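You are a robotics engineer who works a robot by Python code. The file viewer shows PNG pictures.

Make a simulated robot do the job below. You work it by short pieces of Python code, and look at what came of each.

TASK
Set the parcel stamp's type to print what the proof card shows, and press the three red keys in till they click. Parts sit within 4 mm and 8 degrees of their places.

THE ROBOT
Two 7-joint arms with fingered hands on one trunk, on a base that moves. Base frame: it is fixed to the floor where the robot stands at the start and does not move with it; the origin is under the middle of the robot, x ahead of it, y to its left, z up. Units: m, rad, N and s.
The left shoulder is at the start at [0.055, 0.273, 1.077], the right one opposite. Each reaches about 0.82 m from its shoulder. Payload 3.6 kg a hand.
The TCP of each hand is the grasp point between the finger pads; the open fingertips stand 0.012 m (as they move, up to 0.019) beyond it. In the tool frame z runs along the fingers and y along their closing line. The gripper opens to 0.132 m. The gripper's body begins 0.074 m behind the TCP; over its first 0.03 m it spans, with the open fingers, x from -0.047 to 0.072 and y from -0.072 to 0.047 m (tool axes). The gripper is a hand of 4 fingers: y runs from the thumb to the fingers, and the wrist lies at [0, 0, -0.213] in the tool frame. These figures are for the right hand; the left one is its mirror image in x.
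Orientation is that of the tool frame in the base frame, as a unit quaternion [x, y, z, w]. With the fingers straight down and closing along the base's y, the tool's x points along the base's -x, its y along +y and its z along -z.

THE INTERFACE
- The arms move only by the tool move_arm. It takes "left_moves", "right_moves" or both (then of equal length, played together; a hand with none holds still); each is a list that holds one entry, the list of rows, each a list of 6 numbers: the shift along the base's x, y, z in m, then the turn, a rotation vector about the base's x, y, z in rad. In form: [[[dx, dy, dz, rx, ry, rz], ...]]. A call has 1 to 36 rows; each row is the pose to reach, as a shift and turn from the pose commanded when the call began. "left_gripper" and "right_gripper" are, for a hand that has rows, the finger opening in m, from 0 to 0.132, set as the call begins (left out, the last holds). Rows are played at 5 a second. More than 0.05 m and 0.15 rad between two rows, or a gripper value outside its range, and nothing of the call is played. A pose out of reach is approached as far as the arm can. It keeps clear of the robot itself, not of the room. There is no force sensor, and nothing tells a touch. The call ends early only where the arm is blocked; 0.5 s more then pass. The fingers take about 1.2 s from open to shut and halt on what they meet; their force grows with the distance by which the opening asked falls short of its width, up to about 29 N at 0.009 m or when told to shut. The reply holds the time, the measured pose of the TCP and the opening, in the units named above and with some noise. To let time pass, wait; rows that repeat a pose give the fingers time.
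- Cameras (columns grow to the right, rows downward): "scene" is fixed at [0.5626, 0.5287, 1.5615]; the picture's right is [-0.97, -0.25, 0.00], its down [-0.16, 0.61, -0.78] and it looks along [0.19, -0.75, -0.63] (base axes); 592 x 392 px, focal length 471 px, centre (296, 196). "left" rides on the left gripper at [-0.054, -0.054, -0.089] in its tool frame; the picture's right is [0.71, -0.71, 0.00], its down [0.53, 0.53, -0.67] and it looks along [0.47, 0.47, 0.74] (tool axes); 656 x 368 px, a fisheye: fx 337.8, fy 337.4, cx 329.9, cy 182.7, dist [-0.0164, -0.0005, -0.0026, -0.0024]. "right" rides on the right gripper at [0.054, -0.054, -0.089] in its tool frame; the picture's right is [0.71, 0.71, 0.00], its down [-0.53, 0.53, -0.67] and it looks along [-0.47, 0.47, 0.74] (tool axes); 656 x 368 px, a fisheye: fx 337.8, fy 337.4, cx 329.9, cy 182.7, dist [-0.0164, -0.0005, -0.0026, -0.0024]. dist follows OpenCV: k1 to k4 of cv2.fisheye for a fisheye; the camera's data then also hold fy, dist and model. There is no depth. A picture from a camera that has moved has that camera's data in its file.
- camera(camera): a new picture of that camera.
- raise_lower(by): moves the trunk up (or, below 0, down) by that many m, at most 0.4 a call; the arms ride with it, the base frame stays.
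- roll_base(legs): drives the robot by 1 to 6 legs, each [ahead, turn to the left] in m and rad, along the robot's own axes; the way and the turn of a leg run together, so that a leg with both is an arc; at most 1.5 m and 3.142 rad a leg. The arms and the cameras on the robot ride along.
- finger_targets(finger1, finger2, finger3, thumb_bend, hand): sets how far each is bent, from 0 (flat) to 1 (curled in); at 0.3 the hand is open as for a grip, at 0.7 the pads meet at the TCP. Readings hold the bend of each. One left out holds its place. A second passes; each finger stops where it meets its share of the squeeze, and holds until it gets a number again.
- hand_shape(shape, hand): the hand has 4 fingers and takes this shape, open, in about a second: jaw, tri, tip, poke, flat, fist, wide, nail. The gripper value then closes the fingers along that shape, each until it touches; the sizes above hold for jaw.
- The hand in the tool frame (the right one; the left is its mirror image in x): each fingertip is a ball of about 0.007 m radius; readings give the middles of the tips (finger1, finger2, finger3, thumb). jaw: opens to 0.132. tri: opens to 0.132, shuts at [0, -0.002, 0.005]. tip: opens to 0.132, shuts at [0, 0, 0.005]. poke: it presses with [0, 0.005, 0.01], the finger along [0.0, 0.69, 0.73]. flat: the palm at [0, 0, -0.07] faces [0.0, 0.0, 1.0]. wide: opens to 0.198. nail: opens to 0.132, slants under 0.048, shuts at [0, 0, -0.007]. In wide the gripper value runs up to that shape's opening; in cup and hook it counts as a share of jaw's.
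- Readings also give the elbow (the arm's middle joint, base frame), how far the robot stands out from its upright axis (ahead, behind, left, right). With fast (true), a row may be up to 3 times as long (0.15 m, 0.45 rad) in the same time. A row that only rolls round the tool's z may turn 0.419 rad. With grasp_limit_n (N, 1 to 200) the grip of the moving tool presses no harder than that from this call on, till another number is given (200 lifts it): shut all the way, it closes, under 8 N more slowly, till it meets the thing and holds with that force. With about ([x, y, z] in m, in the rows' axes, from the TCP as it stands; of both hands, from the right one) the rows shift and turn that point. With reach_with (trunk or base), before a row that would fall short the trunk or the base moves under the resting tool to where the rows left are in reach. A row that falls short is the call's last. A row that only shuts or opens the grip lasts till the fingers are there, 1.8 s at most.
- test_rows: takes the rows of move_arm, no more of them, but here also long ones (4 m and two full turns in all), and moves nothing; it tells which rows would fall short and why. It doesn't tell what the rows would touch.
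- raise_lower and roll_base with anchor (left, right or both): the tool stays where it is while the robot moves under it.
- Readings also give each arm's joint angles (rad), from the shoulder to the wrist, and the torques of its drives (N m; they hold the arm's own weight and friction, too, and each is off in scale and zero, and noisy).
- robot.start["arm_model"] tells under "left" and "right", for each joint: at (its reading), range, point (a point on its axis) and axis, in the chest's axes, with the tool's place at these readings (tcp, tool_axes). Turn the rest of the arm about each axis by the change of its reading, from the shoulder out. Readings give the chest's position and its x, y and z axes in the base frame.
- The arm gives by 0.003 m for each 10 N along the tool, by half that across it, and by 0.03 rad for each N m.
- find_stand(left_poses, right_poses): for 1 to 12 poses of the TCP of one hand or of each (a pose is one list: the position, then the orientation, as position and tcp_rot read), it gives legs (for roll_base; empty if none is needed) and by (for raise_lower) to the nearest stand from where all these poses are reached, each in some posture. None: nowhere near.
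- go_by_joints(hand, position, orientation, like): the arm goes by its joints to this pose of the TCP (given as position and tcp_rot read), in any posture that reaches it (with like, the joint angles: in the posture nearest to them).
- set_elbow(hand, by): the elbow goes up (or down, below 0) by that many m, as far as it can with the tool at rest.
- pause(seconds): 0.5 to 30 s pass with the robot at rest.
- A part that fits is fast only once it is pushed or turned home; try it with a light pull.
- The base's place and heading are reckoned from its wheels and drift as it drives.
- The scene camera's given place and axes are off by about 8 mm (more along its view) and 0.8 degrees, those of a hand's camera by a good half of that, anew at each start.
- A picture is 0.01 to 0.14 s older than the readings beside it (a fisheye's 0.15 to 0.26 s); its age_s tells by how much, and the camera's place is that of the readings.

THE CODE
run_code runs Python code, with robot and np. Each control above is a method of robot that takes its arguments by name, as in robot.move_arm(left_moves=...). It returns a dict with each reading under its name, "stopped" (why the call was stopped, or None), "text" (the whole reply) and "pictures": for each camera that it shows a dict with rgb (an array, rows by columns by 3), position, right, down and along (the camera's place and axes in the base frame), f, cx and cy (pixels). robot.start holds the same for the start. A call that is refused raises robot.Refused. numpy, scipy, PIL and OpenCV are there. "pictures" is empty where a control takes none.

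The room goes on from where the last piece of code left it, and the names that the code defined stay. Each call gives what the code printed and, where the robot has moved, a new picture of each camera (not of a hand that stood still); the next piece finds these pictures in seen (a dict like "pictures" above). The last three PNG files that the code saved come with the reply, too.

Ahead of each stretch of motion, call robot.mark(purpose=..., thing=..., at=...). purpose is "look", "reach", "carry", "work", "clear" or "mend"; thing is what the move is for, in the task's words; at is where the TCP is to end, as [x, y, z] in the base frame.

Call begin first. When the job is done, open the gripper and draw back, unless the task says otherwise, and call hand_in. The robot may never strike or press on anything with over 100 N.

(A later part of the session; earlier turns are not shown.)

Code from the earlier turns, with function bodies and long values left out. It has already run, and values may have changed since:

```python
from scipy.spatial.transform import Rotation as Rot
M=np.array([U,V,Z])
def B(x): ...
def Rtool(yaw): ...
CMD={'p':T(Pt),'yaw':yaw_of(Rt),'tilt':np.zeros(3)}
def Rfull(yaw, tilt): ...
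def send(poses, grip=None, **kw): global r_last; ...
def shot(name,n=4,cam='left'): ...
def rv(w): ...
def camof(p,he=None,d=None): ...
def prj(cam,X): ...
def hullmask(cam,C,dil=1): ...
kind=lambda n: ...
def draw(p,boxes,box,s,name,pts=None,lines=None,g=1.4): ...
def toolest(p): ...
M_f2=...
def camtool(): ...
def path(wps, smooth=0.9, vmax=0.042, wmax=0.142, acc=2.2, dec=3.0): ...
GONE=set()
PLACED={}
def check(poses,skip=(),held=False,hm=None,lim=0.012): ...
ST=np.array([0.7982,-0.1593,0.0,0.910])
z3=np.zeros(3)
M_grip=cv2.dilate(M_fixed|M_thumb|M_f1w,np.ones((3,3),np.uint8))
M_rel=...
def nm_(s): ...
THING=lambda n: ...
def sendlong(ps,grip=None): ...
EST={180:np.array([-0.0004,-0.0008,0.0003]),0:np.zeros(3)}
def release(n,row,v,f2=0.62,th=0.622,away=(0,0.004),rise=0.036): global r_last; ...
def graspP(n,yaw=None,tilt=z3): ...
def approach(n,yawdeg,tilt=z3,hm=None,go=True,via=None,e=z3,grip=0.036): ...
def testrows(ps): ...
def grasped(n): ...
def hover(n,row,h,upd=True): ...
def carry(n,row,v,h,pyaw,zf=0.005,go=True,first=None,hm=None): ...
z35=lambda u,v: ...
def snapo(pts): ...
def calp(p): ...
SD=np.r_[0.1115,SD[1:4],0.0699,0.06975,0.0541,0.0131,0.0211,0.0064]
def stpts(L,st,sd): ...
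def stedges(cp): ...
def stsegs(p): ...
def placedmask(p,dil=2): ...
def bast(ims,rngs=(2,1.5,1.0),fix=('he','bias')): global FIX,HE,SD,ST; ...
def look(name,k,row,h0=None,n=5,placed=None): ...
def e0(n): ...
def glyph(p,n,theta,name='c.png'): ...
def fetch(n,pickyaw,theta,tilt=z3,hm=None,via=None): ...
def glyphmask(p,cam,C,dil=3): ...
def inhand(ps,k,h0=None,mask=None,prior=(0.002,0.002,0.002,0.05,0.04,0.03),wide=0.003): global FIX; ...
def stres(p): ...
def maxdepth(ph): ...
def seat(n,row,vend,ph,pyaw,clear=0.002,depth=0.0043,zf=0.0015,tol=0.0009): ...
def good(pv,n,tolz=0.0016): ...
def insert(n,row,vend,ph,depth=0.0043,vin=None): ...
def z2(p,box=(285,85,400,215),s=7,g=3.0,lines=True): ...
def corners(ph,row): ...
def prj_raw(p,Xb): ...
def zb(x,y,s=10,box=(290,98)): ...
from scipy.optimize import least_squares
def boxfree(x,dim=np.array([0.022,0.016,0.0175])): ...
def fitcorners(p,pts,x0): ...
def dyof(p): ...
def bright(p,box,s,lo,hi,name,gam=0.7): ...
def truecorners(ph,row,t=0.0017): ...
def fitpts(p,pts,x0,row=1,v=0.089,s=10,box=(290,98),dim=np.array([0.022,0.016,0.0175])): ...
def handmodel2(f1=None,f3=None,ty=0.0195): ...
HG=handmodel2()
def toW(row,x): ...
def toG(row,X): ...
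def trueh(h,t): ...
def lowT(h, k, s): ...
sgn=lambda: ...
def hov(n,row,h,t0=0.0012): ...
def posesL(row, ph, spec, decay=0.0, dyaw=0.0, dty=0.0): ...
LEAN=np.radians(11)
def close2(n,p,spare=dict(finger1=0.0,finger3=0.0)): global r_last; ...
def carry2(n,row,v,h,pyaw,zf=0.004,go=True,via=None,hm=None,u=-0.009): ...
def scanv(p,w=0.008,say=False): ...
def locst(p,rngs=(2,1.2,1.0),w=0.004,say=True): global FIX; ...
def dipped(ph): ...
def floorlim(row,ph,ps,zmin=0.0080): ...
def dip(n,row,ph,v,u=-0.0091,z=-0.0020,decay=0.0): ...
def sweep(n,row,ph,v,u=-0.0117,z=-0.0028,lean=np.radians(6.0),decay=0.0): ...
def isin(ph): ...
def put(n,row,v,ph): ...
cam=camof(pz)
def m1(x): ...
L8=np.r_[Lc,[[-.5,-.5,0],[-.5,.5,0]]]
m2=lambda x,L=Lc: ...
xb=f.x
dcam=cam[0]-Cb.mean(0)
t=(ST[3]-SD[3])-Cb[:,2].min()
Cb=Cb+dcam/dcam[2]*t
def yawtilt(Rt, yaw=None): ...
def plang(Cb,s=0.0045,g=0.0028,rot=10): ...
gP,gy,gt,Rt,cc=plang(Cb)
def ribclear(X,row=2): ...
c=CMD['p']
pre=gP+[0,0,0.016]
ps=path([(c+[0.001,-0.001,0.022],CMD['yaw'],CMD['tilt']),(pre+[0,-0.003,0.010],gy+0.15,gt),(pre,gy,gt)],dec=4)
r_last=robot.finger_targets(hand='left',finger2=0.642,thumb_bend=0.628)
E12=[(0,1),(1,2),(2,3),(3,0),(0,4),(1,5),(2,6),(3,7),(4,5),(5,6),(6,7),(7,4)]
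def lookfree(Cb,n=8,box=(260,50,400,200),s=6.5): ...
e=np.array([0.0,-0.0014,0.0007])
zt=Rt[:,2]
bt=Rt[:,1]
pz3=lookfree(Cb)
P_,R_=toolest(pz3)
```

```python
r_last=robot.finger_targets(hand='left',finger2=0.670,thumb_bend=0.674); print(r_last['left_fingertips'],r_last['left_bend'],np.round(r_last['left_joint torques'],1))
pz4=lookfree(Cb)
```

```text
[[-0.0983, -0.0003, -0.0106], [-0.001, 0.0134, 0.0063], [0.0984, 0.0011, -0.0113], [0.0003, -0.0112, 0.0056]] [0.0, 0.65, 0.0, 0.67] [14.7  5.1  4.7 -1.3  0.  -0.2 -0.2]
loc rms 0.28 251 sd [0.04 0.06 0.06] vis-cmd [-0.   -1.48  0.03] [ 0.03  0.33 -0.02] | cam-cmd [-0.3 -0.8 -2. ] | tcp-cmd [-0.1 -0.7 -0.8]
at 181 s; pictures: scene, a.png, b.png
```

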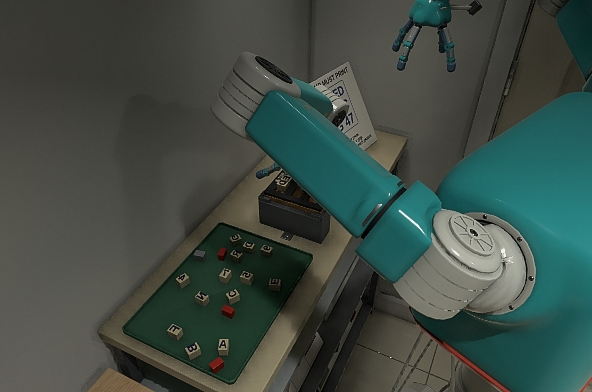

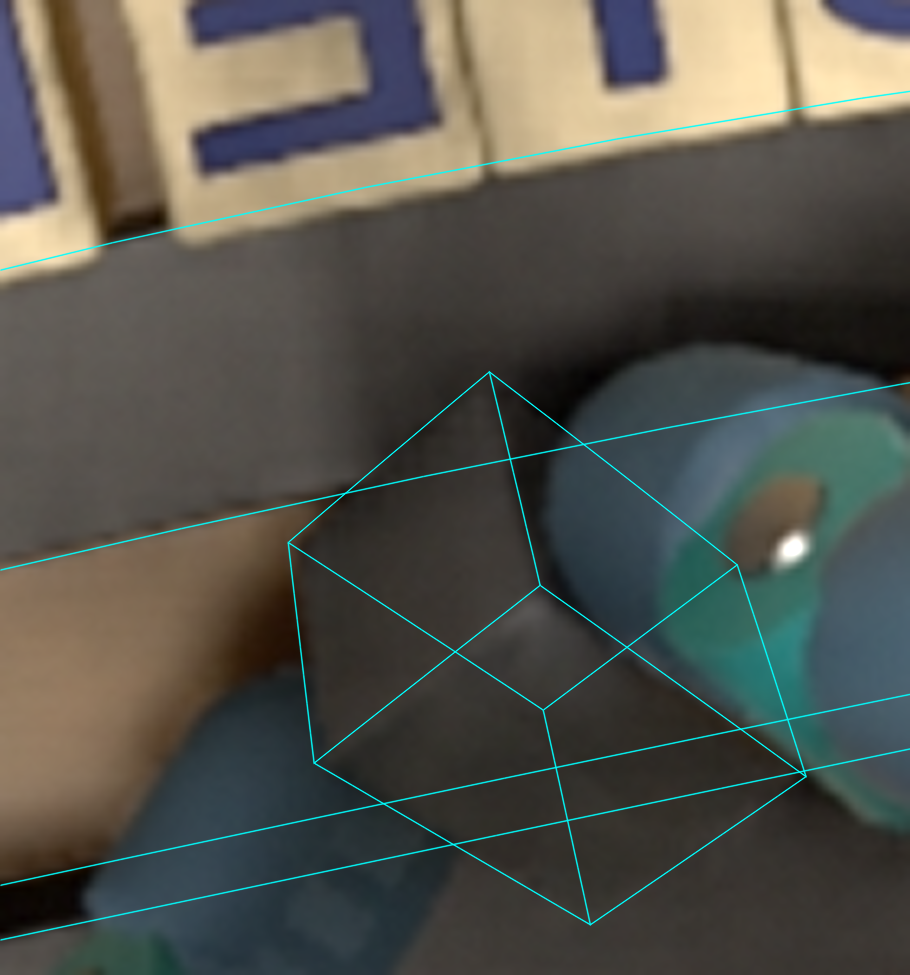

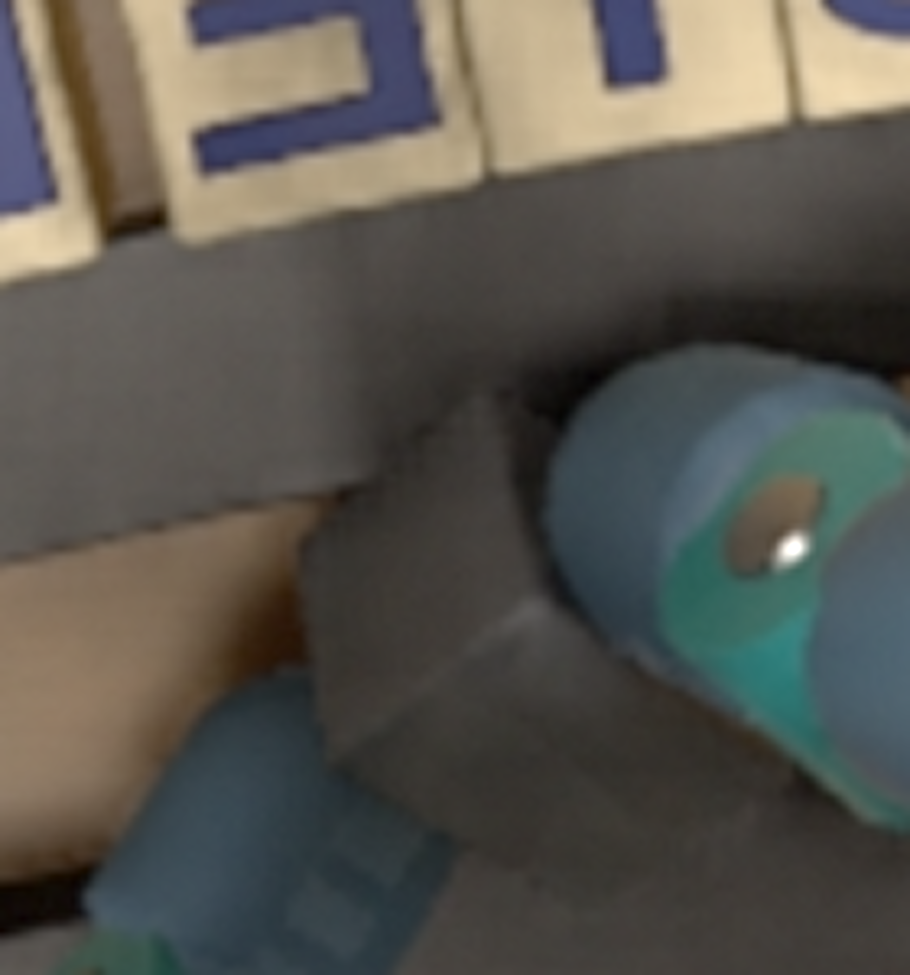

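```python
r_last=robot.finger_targets(hand='left',finger2=0.677,thumb_bend=0.681); print(r_last['left_fingertips'],r_last['left_bend'],np.round(r_last['left_joint torques'],1))
pz5=lookfree(Cb)
```

```text
[[-0.0983, -0.0003, -0.0106], [0.0001, 0.0145, 0.0069], [0.0984, 0.0011, -0.0113], [-0.0002, -0.0118, 0.0062]] [0.0, 0.65, 0.0, 0.67] [15.6  5.3  4.7 -1.6  0.  -0.3 -0.2]
loc rms 0.29 248 sd [0.04 0.06 0.06] vis-cmd [ 0.39 -1.35  0.06] [ 0.11  0.31 -0.01] | cam-cmd [-0.1 -0.4 -1. ] | tcp-cmd [-0.5  0.5 -0.6]
at 182 s; pictures: scene, a.png, b.png
```

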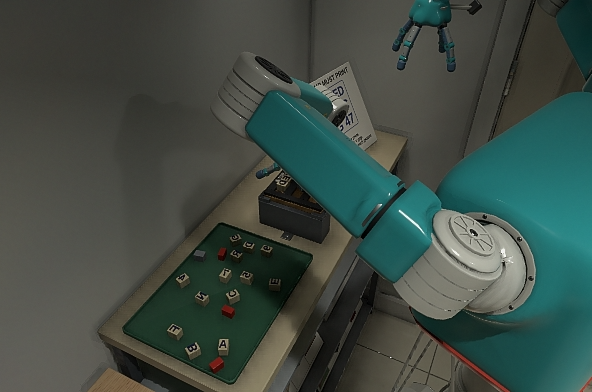

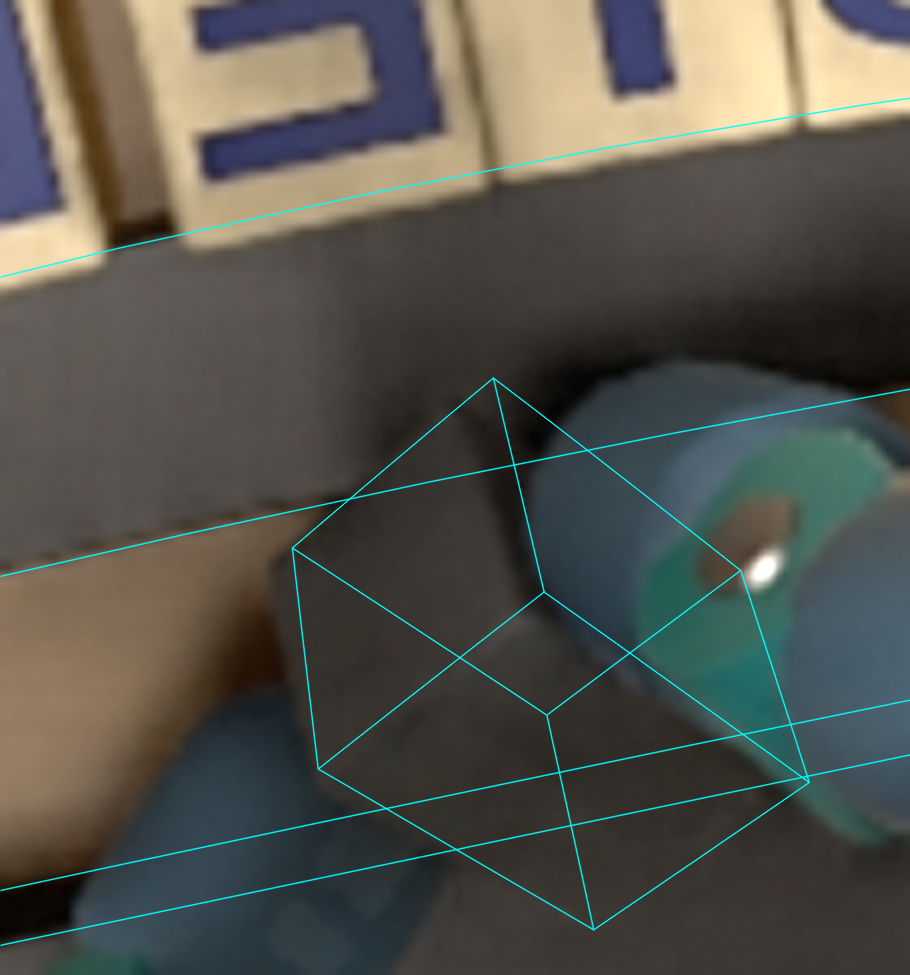

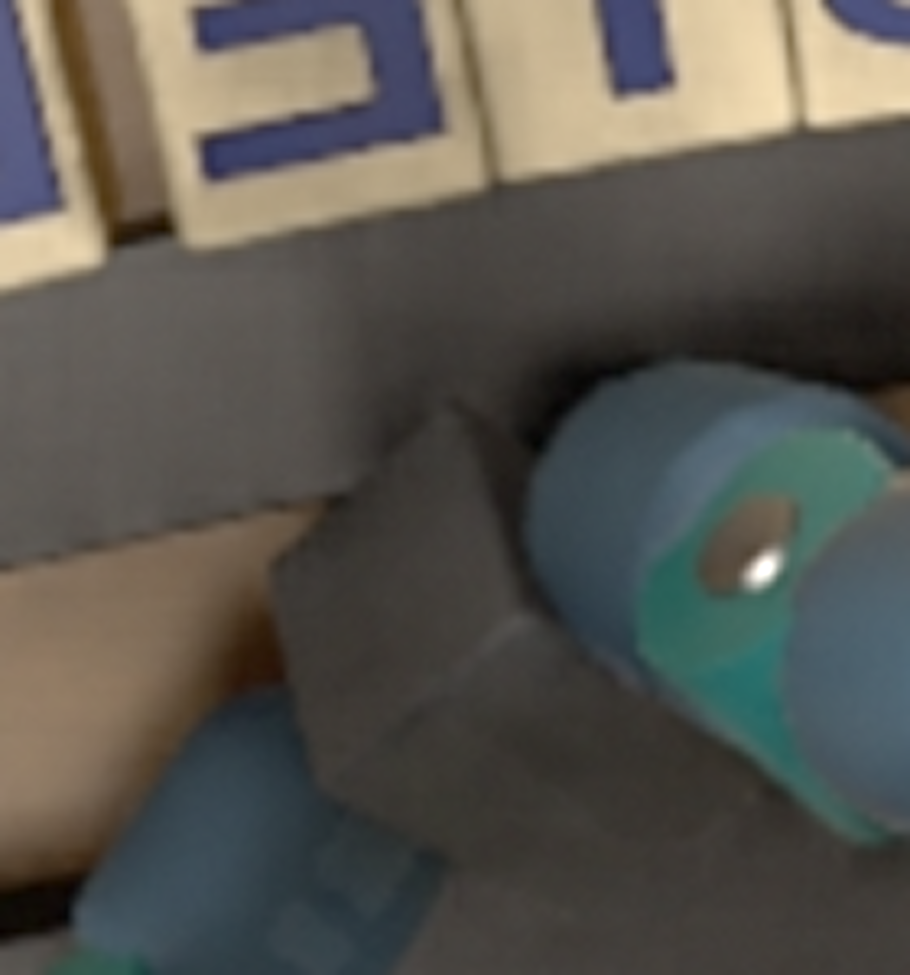

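```python
def refit(p,Cb,pts,box=(260,50),s=6.5,pri=(0.0008,0.04),shrink=0.975):
    cam=camof(p); c=Cb.mean(0); idx=list(pts); obs=np.array([zb(*pts[i],s=s,box=box) for i in idx])
    mv=lambda x,k=1:(Cb-c)*k@rv(x[3:]).T+c+x[:3]
    f=least_squares(lambda x:np.r_[(prj(cam,mv(x,shrink)[idx])-obs).ravel()/0.7,x[:3]/pri[0],x[3:]/pri[1]],np.zeros(6),x_scale=[1e-3]*3+[.05]*3)
    print('shift',np.round(f.x*([1e3]*3+[57.3]*3),2),'res',np.round(f.fun[:-6]*0.7,1)); return mv(f.x)
Cb=refit(pz5,Cb,{5:(455,398),1:(528,612),4:(270,568),0:(325,785)})
P_,R_=toolest(pz5); Ct=(Cb-P_)@R_
def blockR(C):
    a=C[0]-C[3]; a/=np.linalg.norm(a); b=C[0]-C[1]; b/=np.linalg.norm(b); return np.c_[a,b,np.cross(a,b)]
def poseW(Ct,L,lean,e,row=2):
    Rw=rv([0,0,ST[2]])@rv([0,-lean,0]); Rt=Rw@blockR(Ct).T; y,tl=yawtilt(Rt)
    return toW(row,L)-Rt@Ct[6:8].mean(0)-e,y,tl
print(np.round(toG(2,Cb)*1e3,1)); e=np.array([0,-0.0012,0.0006])
tg_=poseW(Ct,[-0.0092,0.064,0.004],np.radians(9),e); print(toG(2,tg_[0]),np.degrees(tg_[1]),np.degrees(tg_[2]))
c=CMD['p']; ps=path([(c+[-0.001,0,0.008],CMD['yaw'],CMD['tilt']),(c+[0.0,-0.001,0.014],CMD['yaw']*0.7+tg_[1]*0.3,CMD['tilt']*0.7+tg_[2]*0.3),(tg_[0]+[0,0,0.003],tg_[1],tg_[2]),tg_],dec=4,smooth=0.5)
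for p_,y,tl in ps: print(np.round(toG(2,Ct@(M@Rfull(y,tl)).T+p_+e)[4:,2]*1e3,1),end=' ')
near=check(ps,hm=HG,lim=0.008); testrows(ps)
```

```text
shift [-0.19  0.96 -0.53  2.7  -2.16  3.35] res [ 0.6 -0.6  0.1 -0.5  0.4  0.2 -0.9  0.8]
[[  0.7  79.3  15. ]
 [  9.9  66.8  18.8]
 [ -5.5  53.2  10.8]
 [-14.7  65.8   7. ]
 [  8.3  80.   -0.8]
 [ 17.4  67.5   3. ]
 [  2.   53.9  -4.9]
 [ -7.1  66.5  -8.7]]
[0.0048 0.063  0.0247] 87.61155272285265 [1.2641 5.1969 0.    ]
[ 5.7  9.6  1.6 -2.3] [ 9.8 13.3  5.7  2.3] [12.4 15.3  8.4  5.4] [13.1 15.6  9.2  6.7] [12.5 14.4  8.6  6.7] [11.9 13.3  8.1  6.7] [11.3 12.2  7.7  6.8] [10.8 11.3  7.3  6.9] [10.5 10.6  7.   6.9] [8.2 8.2 4.7 4.7] [7.4 7.4 4.  4. ] rows 11 near: {'stamp': ('f2', 0, 1.7), '@1': ('th', 10, 7.0)}
every row is in reach
left fingertips at the last pose, as now bent (base frame): [[0.855, -0.328, 0.938], [0.762, -0.291, 0.929], [0.664, -0.282, 0.957], [0.756, -0.317, 0.931]]
at 182 s; pictures: scene
```

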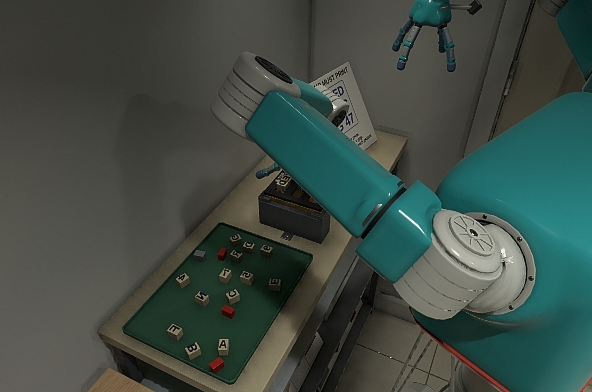

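```python
send(ps); print(r_last['left_fingertips'])
def lookheld(Ct,n=10,box=(260,50,400,200),s=6.5):
    p=shot(nm_('Z'),n); p['d']=np.zeros(6); cam=camof(p); p['placed']=list(PLACED)
    p['mask']=M_grip|M_rel|M_f2|hullmask(camtool(),Ct,12); locst(p); P_,R_=toolest(p); C=Ct@R_.T+P_
    draw(p,[],box,s,'a.png',None,[(C[a],C[b]) for a,b in E12]+stsegs(p),g=2.2); bright(p,box,s,0,130,'b.png'); print(np.round(toG(2,C)[4:]*1e3,1)); return p,C
pz6,Cb=lookheld(Ct)
```

```text
t 184.7 n 11 at [ 0.8046 -0.1496  0.9358] err mm [ 0.4  1.8 -1.2] deg [0.19 0.09 0.24] gap 0.085 
[[-0.0983, -0.0003, -0.0106], [0.0, 0.0148, 0.0064], [0.0984, 0.0011, -0.0113], [-0.0002, -0.0098, 0.0052]]
loc rms 0.23 172 sd [0.06 0.11 0.11] vis-cmd [-0.61 -2.06  1.49] [0.03 0.16 0.09] | cam-cmd [-0.3 -0.1  0.2] | tcp-cmd [ 0.4  1.8 -1.2]
[[11.9 71.1  8.3]
 [11.9 55.1  8.3]
 [-9.9 55.1  4.9]
 [-9.9 71.1  4.9]]
at 185 s; pictures: scene, left, a.png, b.png
```

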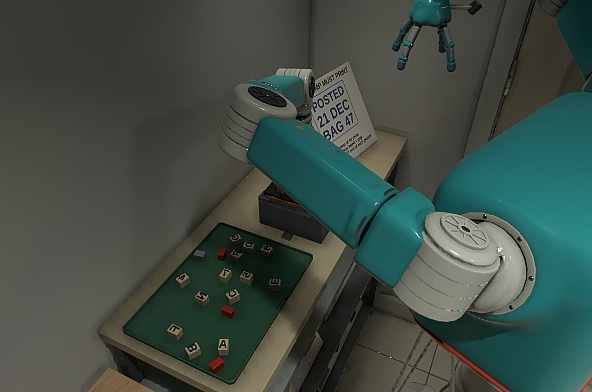

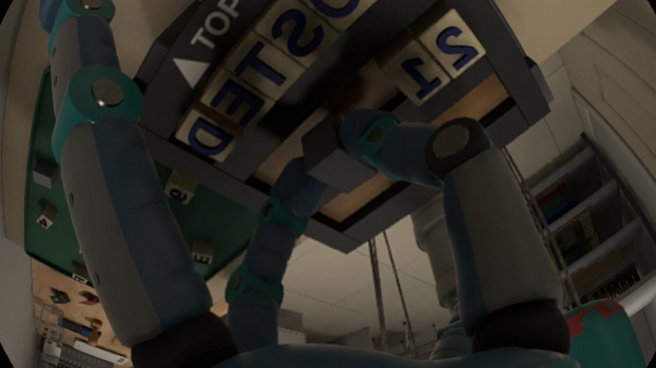

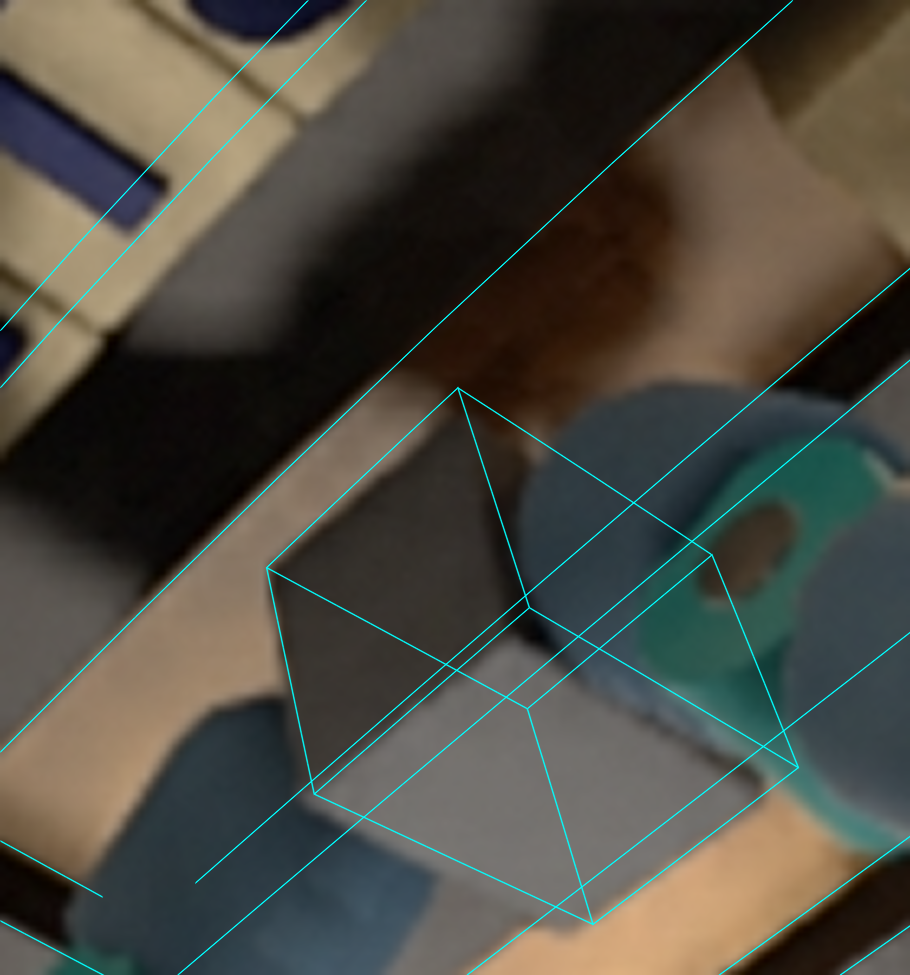

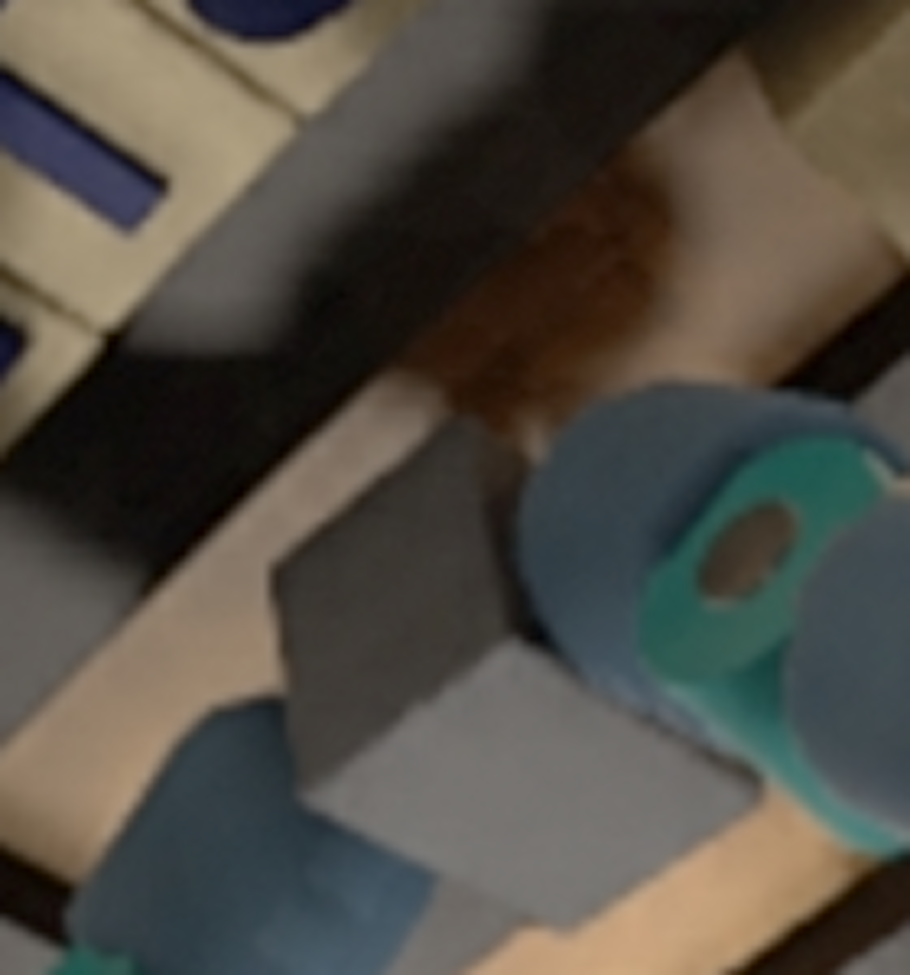

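```python
pts={5:(468,412),1:(513,636),4:(270,570),0:(298,801),3:(566,937),2:(770,792)}
P_,R_=toolest(pz6)
for sh in (1.0,0.975,0.95):
    C2=refit(pz6,Cb,pts,pri=(0.005,0.2),shrink=sh); print(np.round(toG(2,C2)[4:]*1e3,1)); Ct2=(C2-P_)@R_; print('tool top centre',np.round(Ct2[:4].mean(0)*1e3,2))
```

```text
shift [-1.97  2.51 -2.28 -3.19  1.08 -1.81] res [-0.7 -0.2  0.1 -0.   0.   0.1  0.2 -0.3  0.  -0.5  0.3  0.9]
[[ 10.   72.8   5.4]
 [  9.5  56.9   6.3]
 [-12.3  57.3   3.3]
 [-11.8  73.3   2.4]]
tool top centre [7.43 5.03 5.19]
shift [-0.39  1.27  0.04 -3.18  1.09 -1.81] res [-0.7 -0.2  0.1 -0.   0.1  0.2  0.2 -0.4  0.  -0.5  0.3  0.9]
[[ 11.6  71.6   7.7]
 [ 11.1  55.6   8.6]
 [-10.7  56.1   5.6]
 [-10.2  72.1   4.7]]
tool top centre [6.03 3.81 2.75]
shift [ 1.19  0.03  2.36 -3.17  1.1  -1.81] res [-0.7 -0.1  0.1 -0.   0.1  0.2  0.3 -0.4  0.  -0.5  0.2  0.9]
[[13.1 70.4 10. ]
 [12.7 54.4 10.9]
 [-9.1 54.9  7.9]
 [-8.6 70.9  7. ]]
tool top centre [4.62 2.58 0.31]
at 185 s; pictures: none, as the robot has not moved
```

```python
Cb=refit(pz6,Cb,pts,pri=(0.005,0.2),shrink=0.966); Ct=(Cb-P_)@R_; print(np.round(toG(2,Cb)[4:]*1e3,1))
e=P_-CMD['p']; e=e*0.7+0.3*np.array([0,-0.0012,0.0006])
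tg_=poseW(Ct,[-0.0092,0.0635,-0.0021],np.radians(10),e); print(np.degrees(tg_[1]),np.degrees(tg_[2]))
c=(CMD['p'].copy(),CMD['yaw'],CMD['tilt'].copy())
ps=[(c[0]+(tg_[0]-c[0])*[a,a,b],c[1]+(tg_[1]-c[1])*a,c[2]+(tg_[2]-c[2])*a) for a,b in [(0.6,0.25),(0.95,0.65),(1,0.93),(1,1)]]
check(ps,hm=handmodel2(ty=0.0165),lim=0.006); send(ps); print(r_last['left_fingertips'],np.round(r_last['left_joint torques'],1))
pz7,Cb=lookheld(Ct)
```

```text
shift [ 0.18  0.83  0.87 -3.18  1.09 -1.81] res [-0.7 -0.2  0.1 -0.   0.1  0.2  0.2 -0.4  0.  -0.5  0.2  0.9]
[[ 12.1  71.2   8.5]
 [ 11.7  55.2   9.4]
 [-10.1  55.7   6.4]
 [ -9.7  71.6   5.6]]
89.58354442591055 [-1.9434  3.1788  0.    ]
rows 4 near: {'stamp': ('th', 3, 3.3), '@1': ('th', 3, 4.4)}
t 185.9 n 4 at [ 0.8029 -0.1519  0.9292] err mm [-1.1  0.6 -0.3] deg [-0.07 -0.1  -0.1 ] gap 0.085 
[[-0.0983, -0.0003, -0.0106], [0.0, 0.0148, 0.0064], [0.0984, 0.0011, -0.0113], [-0.0002, -0.0098, 0.0052]] [17.3  6.2  5.  -1.2 -0.1 -0.3 -0.1]
loc rms 0.23 175 sd [0.06 0.11 0.11] vis-cmd [ 1.07 -2.1   0.63] [-0.21 -0.05 -0.19] | cam-cmd [-0.3 -0.1 -0.7] | tcp-cmd [-1.1  0.6 -0.3]
[[14.  71.1  1.1]
 [14.  55.1  1.1]
 [-7.7 55.2 -2.7]
 [-7.6 71.2 -2.8]]
at 186 s; pictures: scene, left, a.png, b.png
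```

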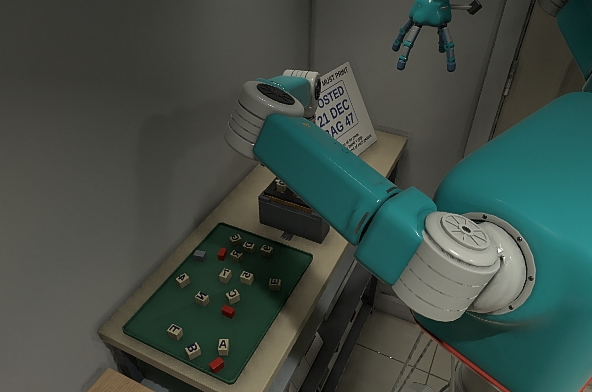

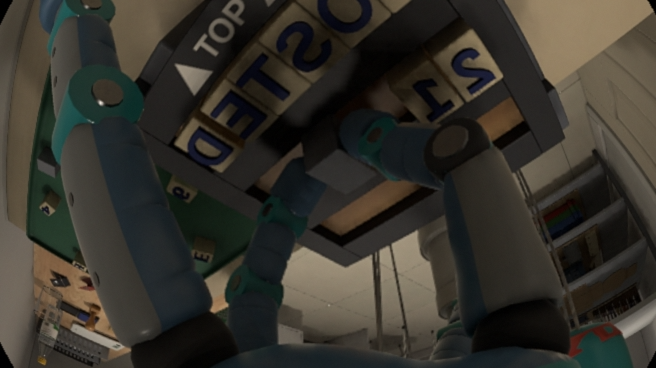

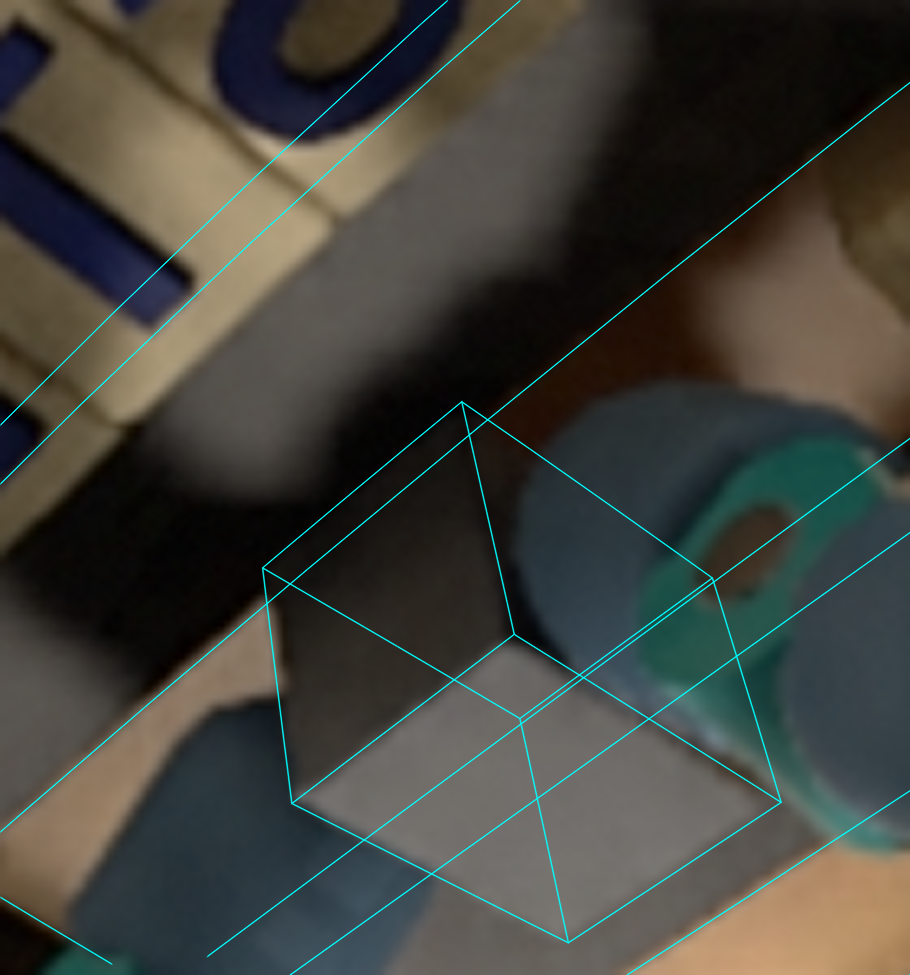

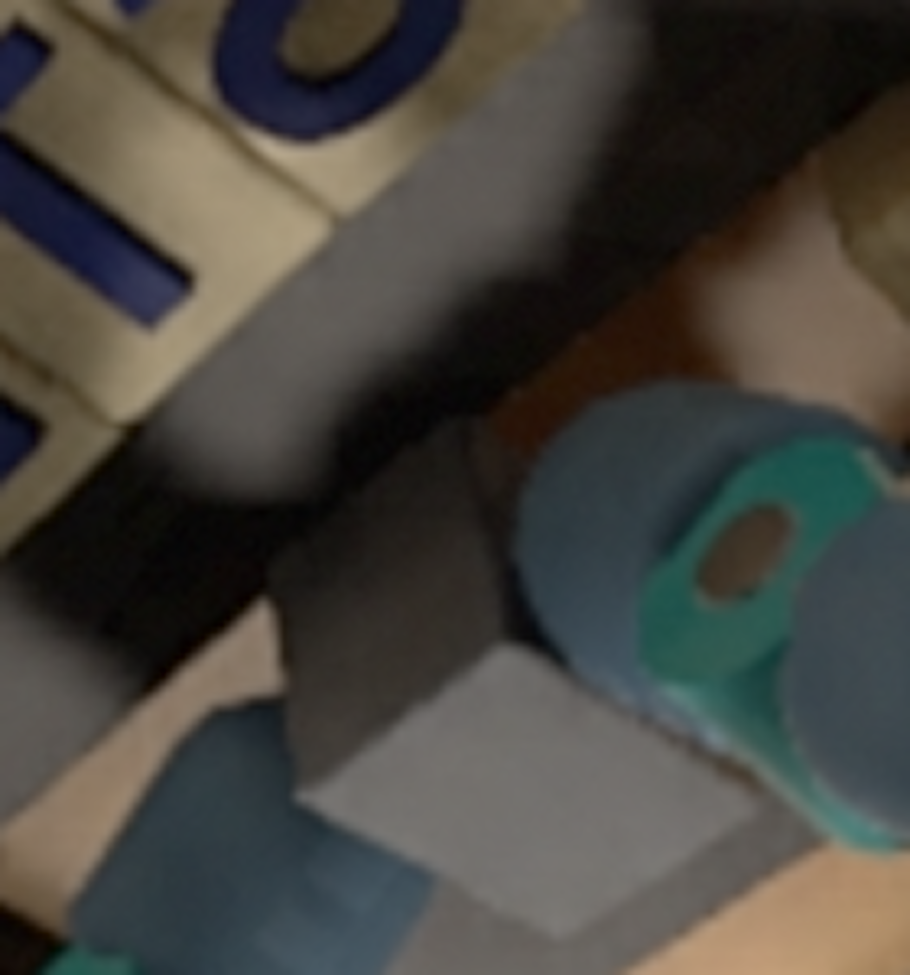

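```python
P_,R_=toolest(pz7); e=P_-CMD['p']; e=e*0.6+0.4*np.array([0,-0.0015,0.0006])
ps=[poseW(Ct,[u,0.0632,z],np.radians(l),e) for u,z,l in [(-0.0092,-0.0024,10),(-0.0109,-0.0024,9.5),(-0.0114,-0.0026,7.5),(-0.0114,-0.0036,5.5)]]
send(ps); print(r_last['left_fingertips'],np.round(r_last['left_joint torques'],1))
pz8,Cb=lookheld(Ct)
```

```text
t 187.1 n 4 at [ 0.8019 -0.1519  0.9262] err mm [-0.4  0.9 -1.3] deg [-0.19  0.11 -0.15] gap 0.085 
[[-0.0983, -0.0003, -0.0106], [0.0, 0.0148, 0.0064], [0.0984, 0.0011, -0.0113], [-0.0002, -0.0098, 0.0052]] [17.   5.4  5.4 -1.7  0.3 -0.  -0.2]
loc rms 0.22 160 sd [0.07 0.12 0.13] vis-cmd [ 0.94 -2.48 -1.45] [-0.19 -0.07 -0.17] | cam-cmd [ 0.  -0.8 -1.2] | tcp-cmd [-0.4  0.9 -1.3]
[[ 10.9  70.5  -3.6]
 [ 10.8  54.5  -3.5]
 [-11.1  54.5  -5.7]
 [-11.   70.5  -5.7]]
at 187 s; pictures: scene, left, a.png, b.png
```

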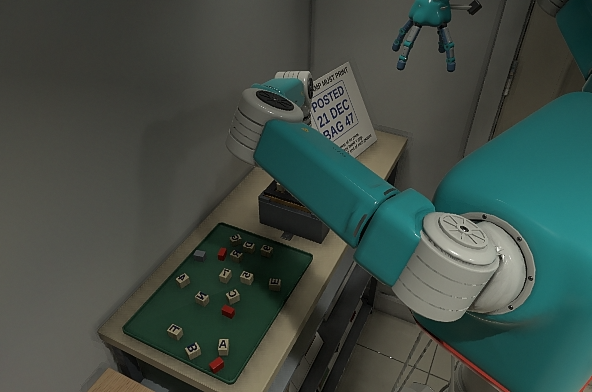

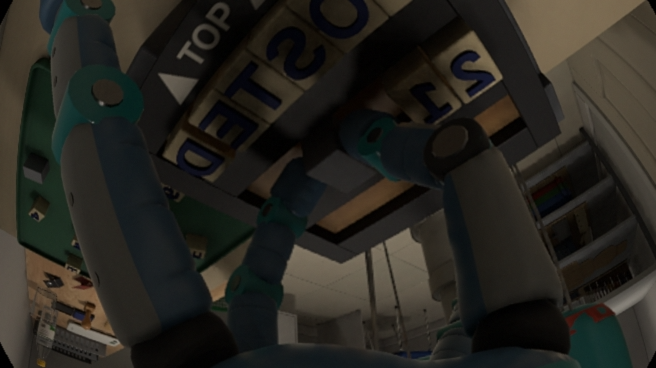

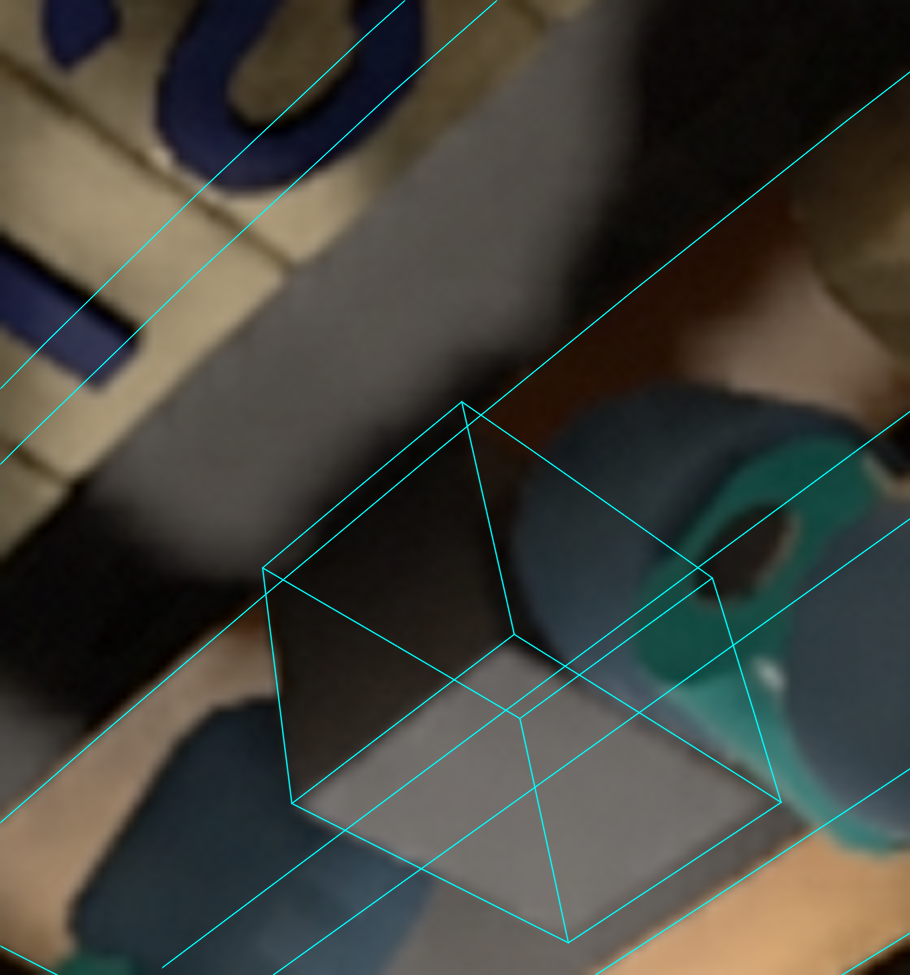

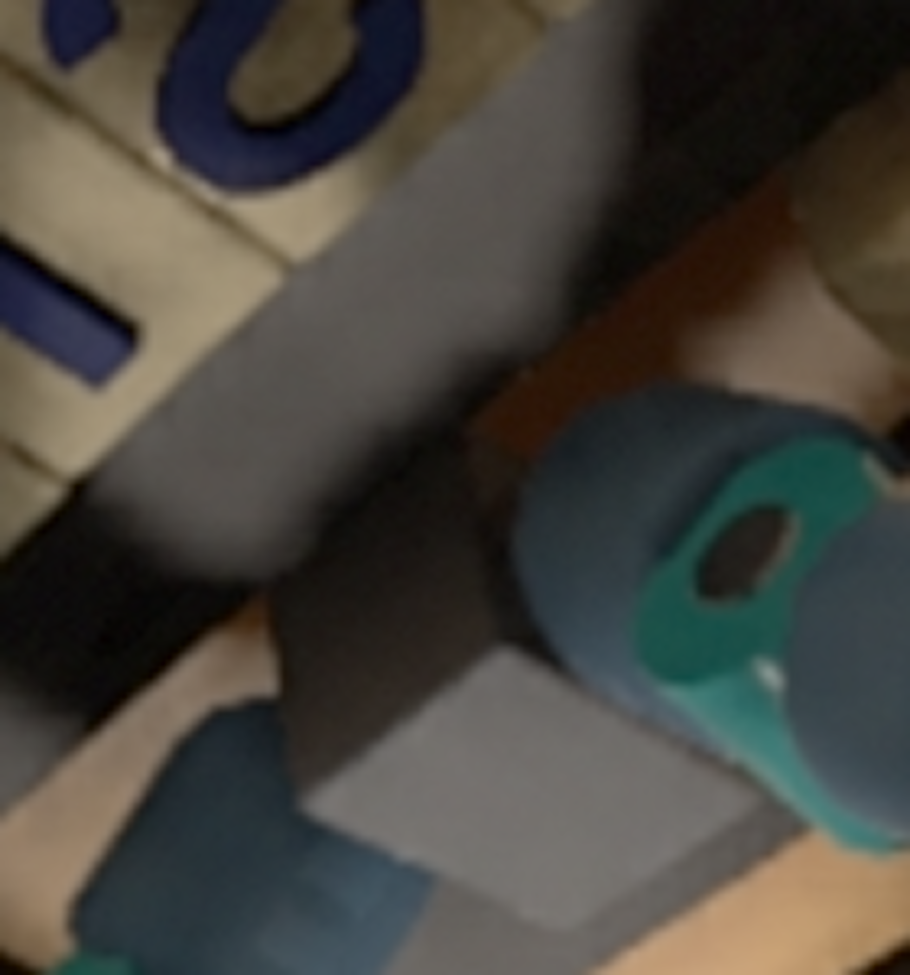

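```python
pv=release('b2',2,0.0625,f2=0.640,th=0.660,away=(0,0.004),rise=0.040); print(good(pv,'b2'))
```

```text
tips [-0.0003, 0.0165, 0.0057] [-0.0002, -0.0141, 0.0052]
t 189.3 n 4 at [ 0.8031 -0.1498  0.9655] err mm [ 0.8 -1.  -2. ] deg [-0.19  0.11 -0.15] gap 0.0854 
loc rms 0.31 257 sd [0.07 0.12 0.13] vis-cmd [ 1.73 -1.5  -1.79] [-0.41  0.16 -0.28] | cam-cmd [ 1.9  0.6 -0.3] | tcp-cmd [ 0.8 -1.  -2. ]
  S u,v,z [ 0.06 41.05 -7.97] yaw 0.5 sd [0.43 0.38 1.35] rms 0.14 26
  T u,v,z [ 0.32 56.67 -7.04] yaw 0.5 sd [0.15 0.17 0.5 ] rms 0.2 51
  Eb u,v,z [-0.67 73.4  -9.66] yaw -0.2 sd [0.16 0.34 0.62] rms 0.34 34
  2 u,v,z [-0.21  8.83 -7.91] yaw -0.1 sd [0.39 0.05 0.62] rms 0.13 32
  1 u,v,z [ 0.15 24.19 -7.8 ] yaw -0.2 sd [0.25 0.08 0.43] rms 0.12 45
  Db u,v,z [-0.19 93.03 -8.76] yaw 0.3 sd [0.13 0.29 0.47] rms 0.37 46
  b2 u,v,z [-0.29 61.94 -8.21] yaw 1.1 sd [0.23 0.17 0.44] rms 0.22 56
0.061938469160475226
at 189 s; pictures: scene, left, a.png
```

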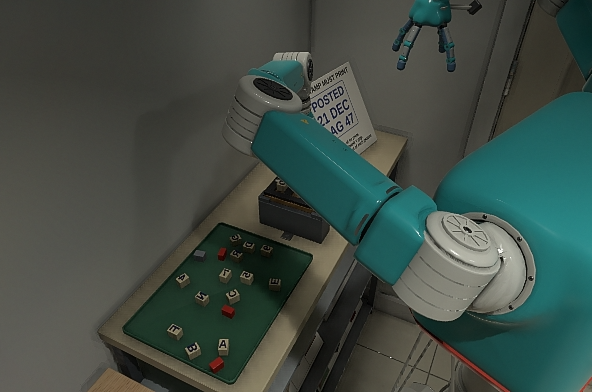

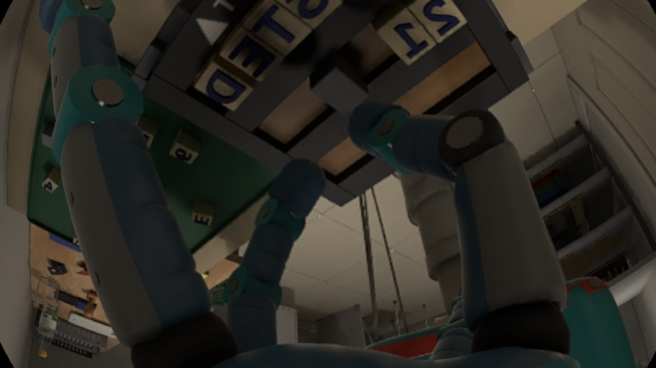

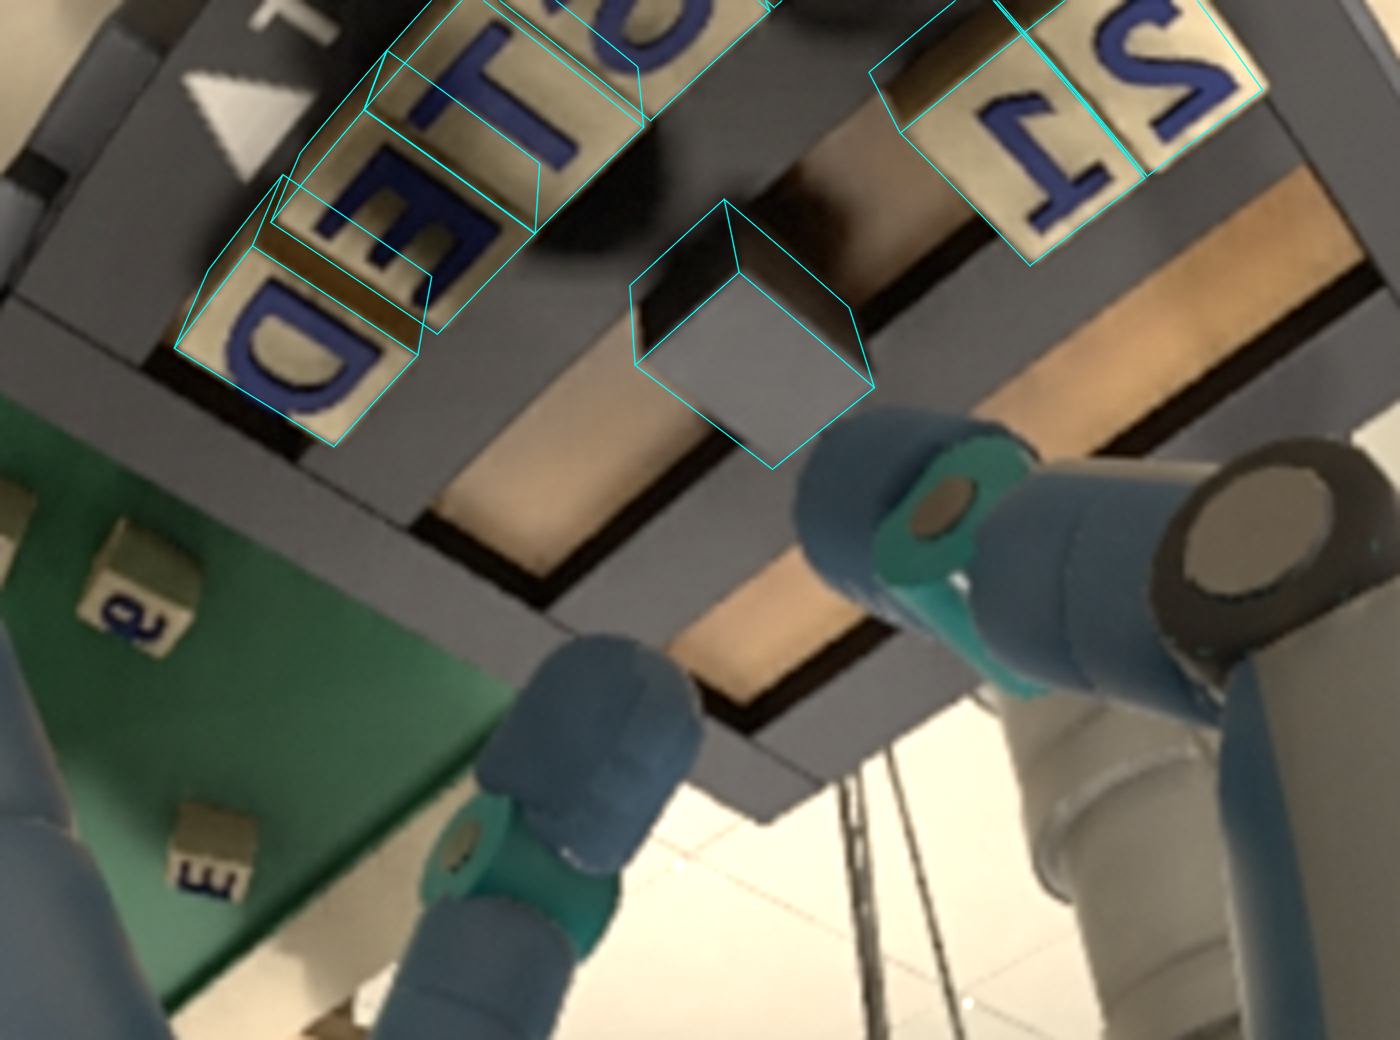

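```python
def close2(n,p,spare=dict(finger1=0.0,finger3=0.0)):
    global r_last
    tg=np.abs(p['tg']); okk=tg[0]<0.0018 and tg[1]<0.0015 and -0.0011<p['togo'][2]<0.0009; c=CMD['p']+p['togo']
    if not okk: send([(c,CMD['yaw'],CMD['tilt'])]*2)
    x=0.003 if kind(n)=='L' else 0.0045
    r_last=robot.finger_targets(hand='left',finger2=0.648+x,thumb_bend=0.652+x,**spare)
    print('tips',r_last['left_fingertips'],r_last['left_shape']); pg,h=grasped(n); print('dy',round(dyof(pg)*1e3,2))
    assert abs(h[0])<0.0035 and -0.002<h[2]<0.0036 and np.abs(h[3:]+CMD['tilt']).max()<0.09; return h
def carry2(n,row,v,h,pyaw,zf=0.004,go=True,via=None,hm=None,u=-0.009):
    k=kind(n); c=CMD['p']; y=CMD['yaw']; tl=CMD['tilt']; yaw=np.radians(pyaw)+ST[2]; s=1 if pyaw%360==180 else -1; was=n in GONE; GONE.add(n)
    h=h.copy(); h[3]=-tl[0]+(h[3]+tl[0])*0.5; tl2=np.array([s*LEAN-h[3],tl[1],0]); R_=M@Rfull(yaw,tl2)
    tgt=toW(row,[u,v,zf])-R_@lowT(trueh(h,0.001),k,s)[0]-EST[pyaw%360]
    hi=tgt+[0,0.005,0.022]; m2=np.array([tgt[0],max(tgt[1]+0.016,-0.17),0.967])
    a=[(np.array([c[0],c[1],0.874]),y,tl)]
    if via: wps=a+[(np.array(w[:3]),np.radians(w[3]),tl+(tl2-tl)*w[4]) for w in via]
    else:
        c=a[-1][0]; m=np.array([c[0]+(tgt[0]-c[0])*(c[1]-0.035)/(c[1]-tgt[1]) if c[1]>0.035 else c[0],min(c[1],0.035),0.955])
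        L=np.array([np.linalg.norm(m-c),np.linalg.norm(m2-m)]); fr=L[0]/L.sum(); wps=a+[(m,y+(yaw-y)*fr,tl+(tl2-tl)*fr)]
    ps=path(wps+[(m2,yaw,tl2),(hi,yaw,tl2),(tgt,yaw,tl2)],dec=6,vmax=0.038,acc=2.8); near=check(ps,held=True,lim=0.006,hm=hm or HG)
    if not go or not all(v_[2]>0.5 or (v_[1]==0) for v_ in near.values()):
        if not was: GONE.discard(n)
        assert not go,'too near'
        return ps
    robot.mark(purpose='carry',thing=THING(n),at=[float(x) for x in B(tgt-[0,0.008,0.007])])
    sendlong(ps); p=hov(n,row,h); assert len(p['ho'])>35,'held block not seen'; return p
ps=approach('Da',185.5,go=False,e=e0('Da')); check(ps+[(graspP('Da',ps[-1][1]),ps[-1][1],z3)],skip=('Da',));
```

```text
Da yaw 187.2 q7 1.48
rows 17 near: {'stamp': ('f3', 13, -4.2)}
rows 18 near: {'floor': ('f2', 17, 6.7), 'stamp': ('f3', 13, -4.2), '7': ('f1', 17, 6.8), '9': ('f2', 17, -0.6), 'G': ('th', 17, 0.0)}
at 189 s; pictures: none, as the robot has not moved
```

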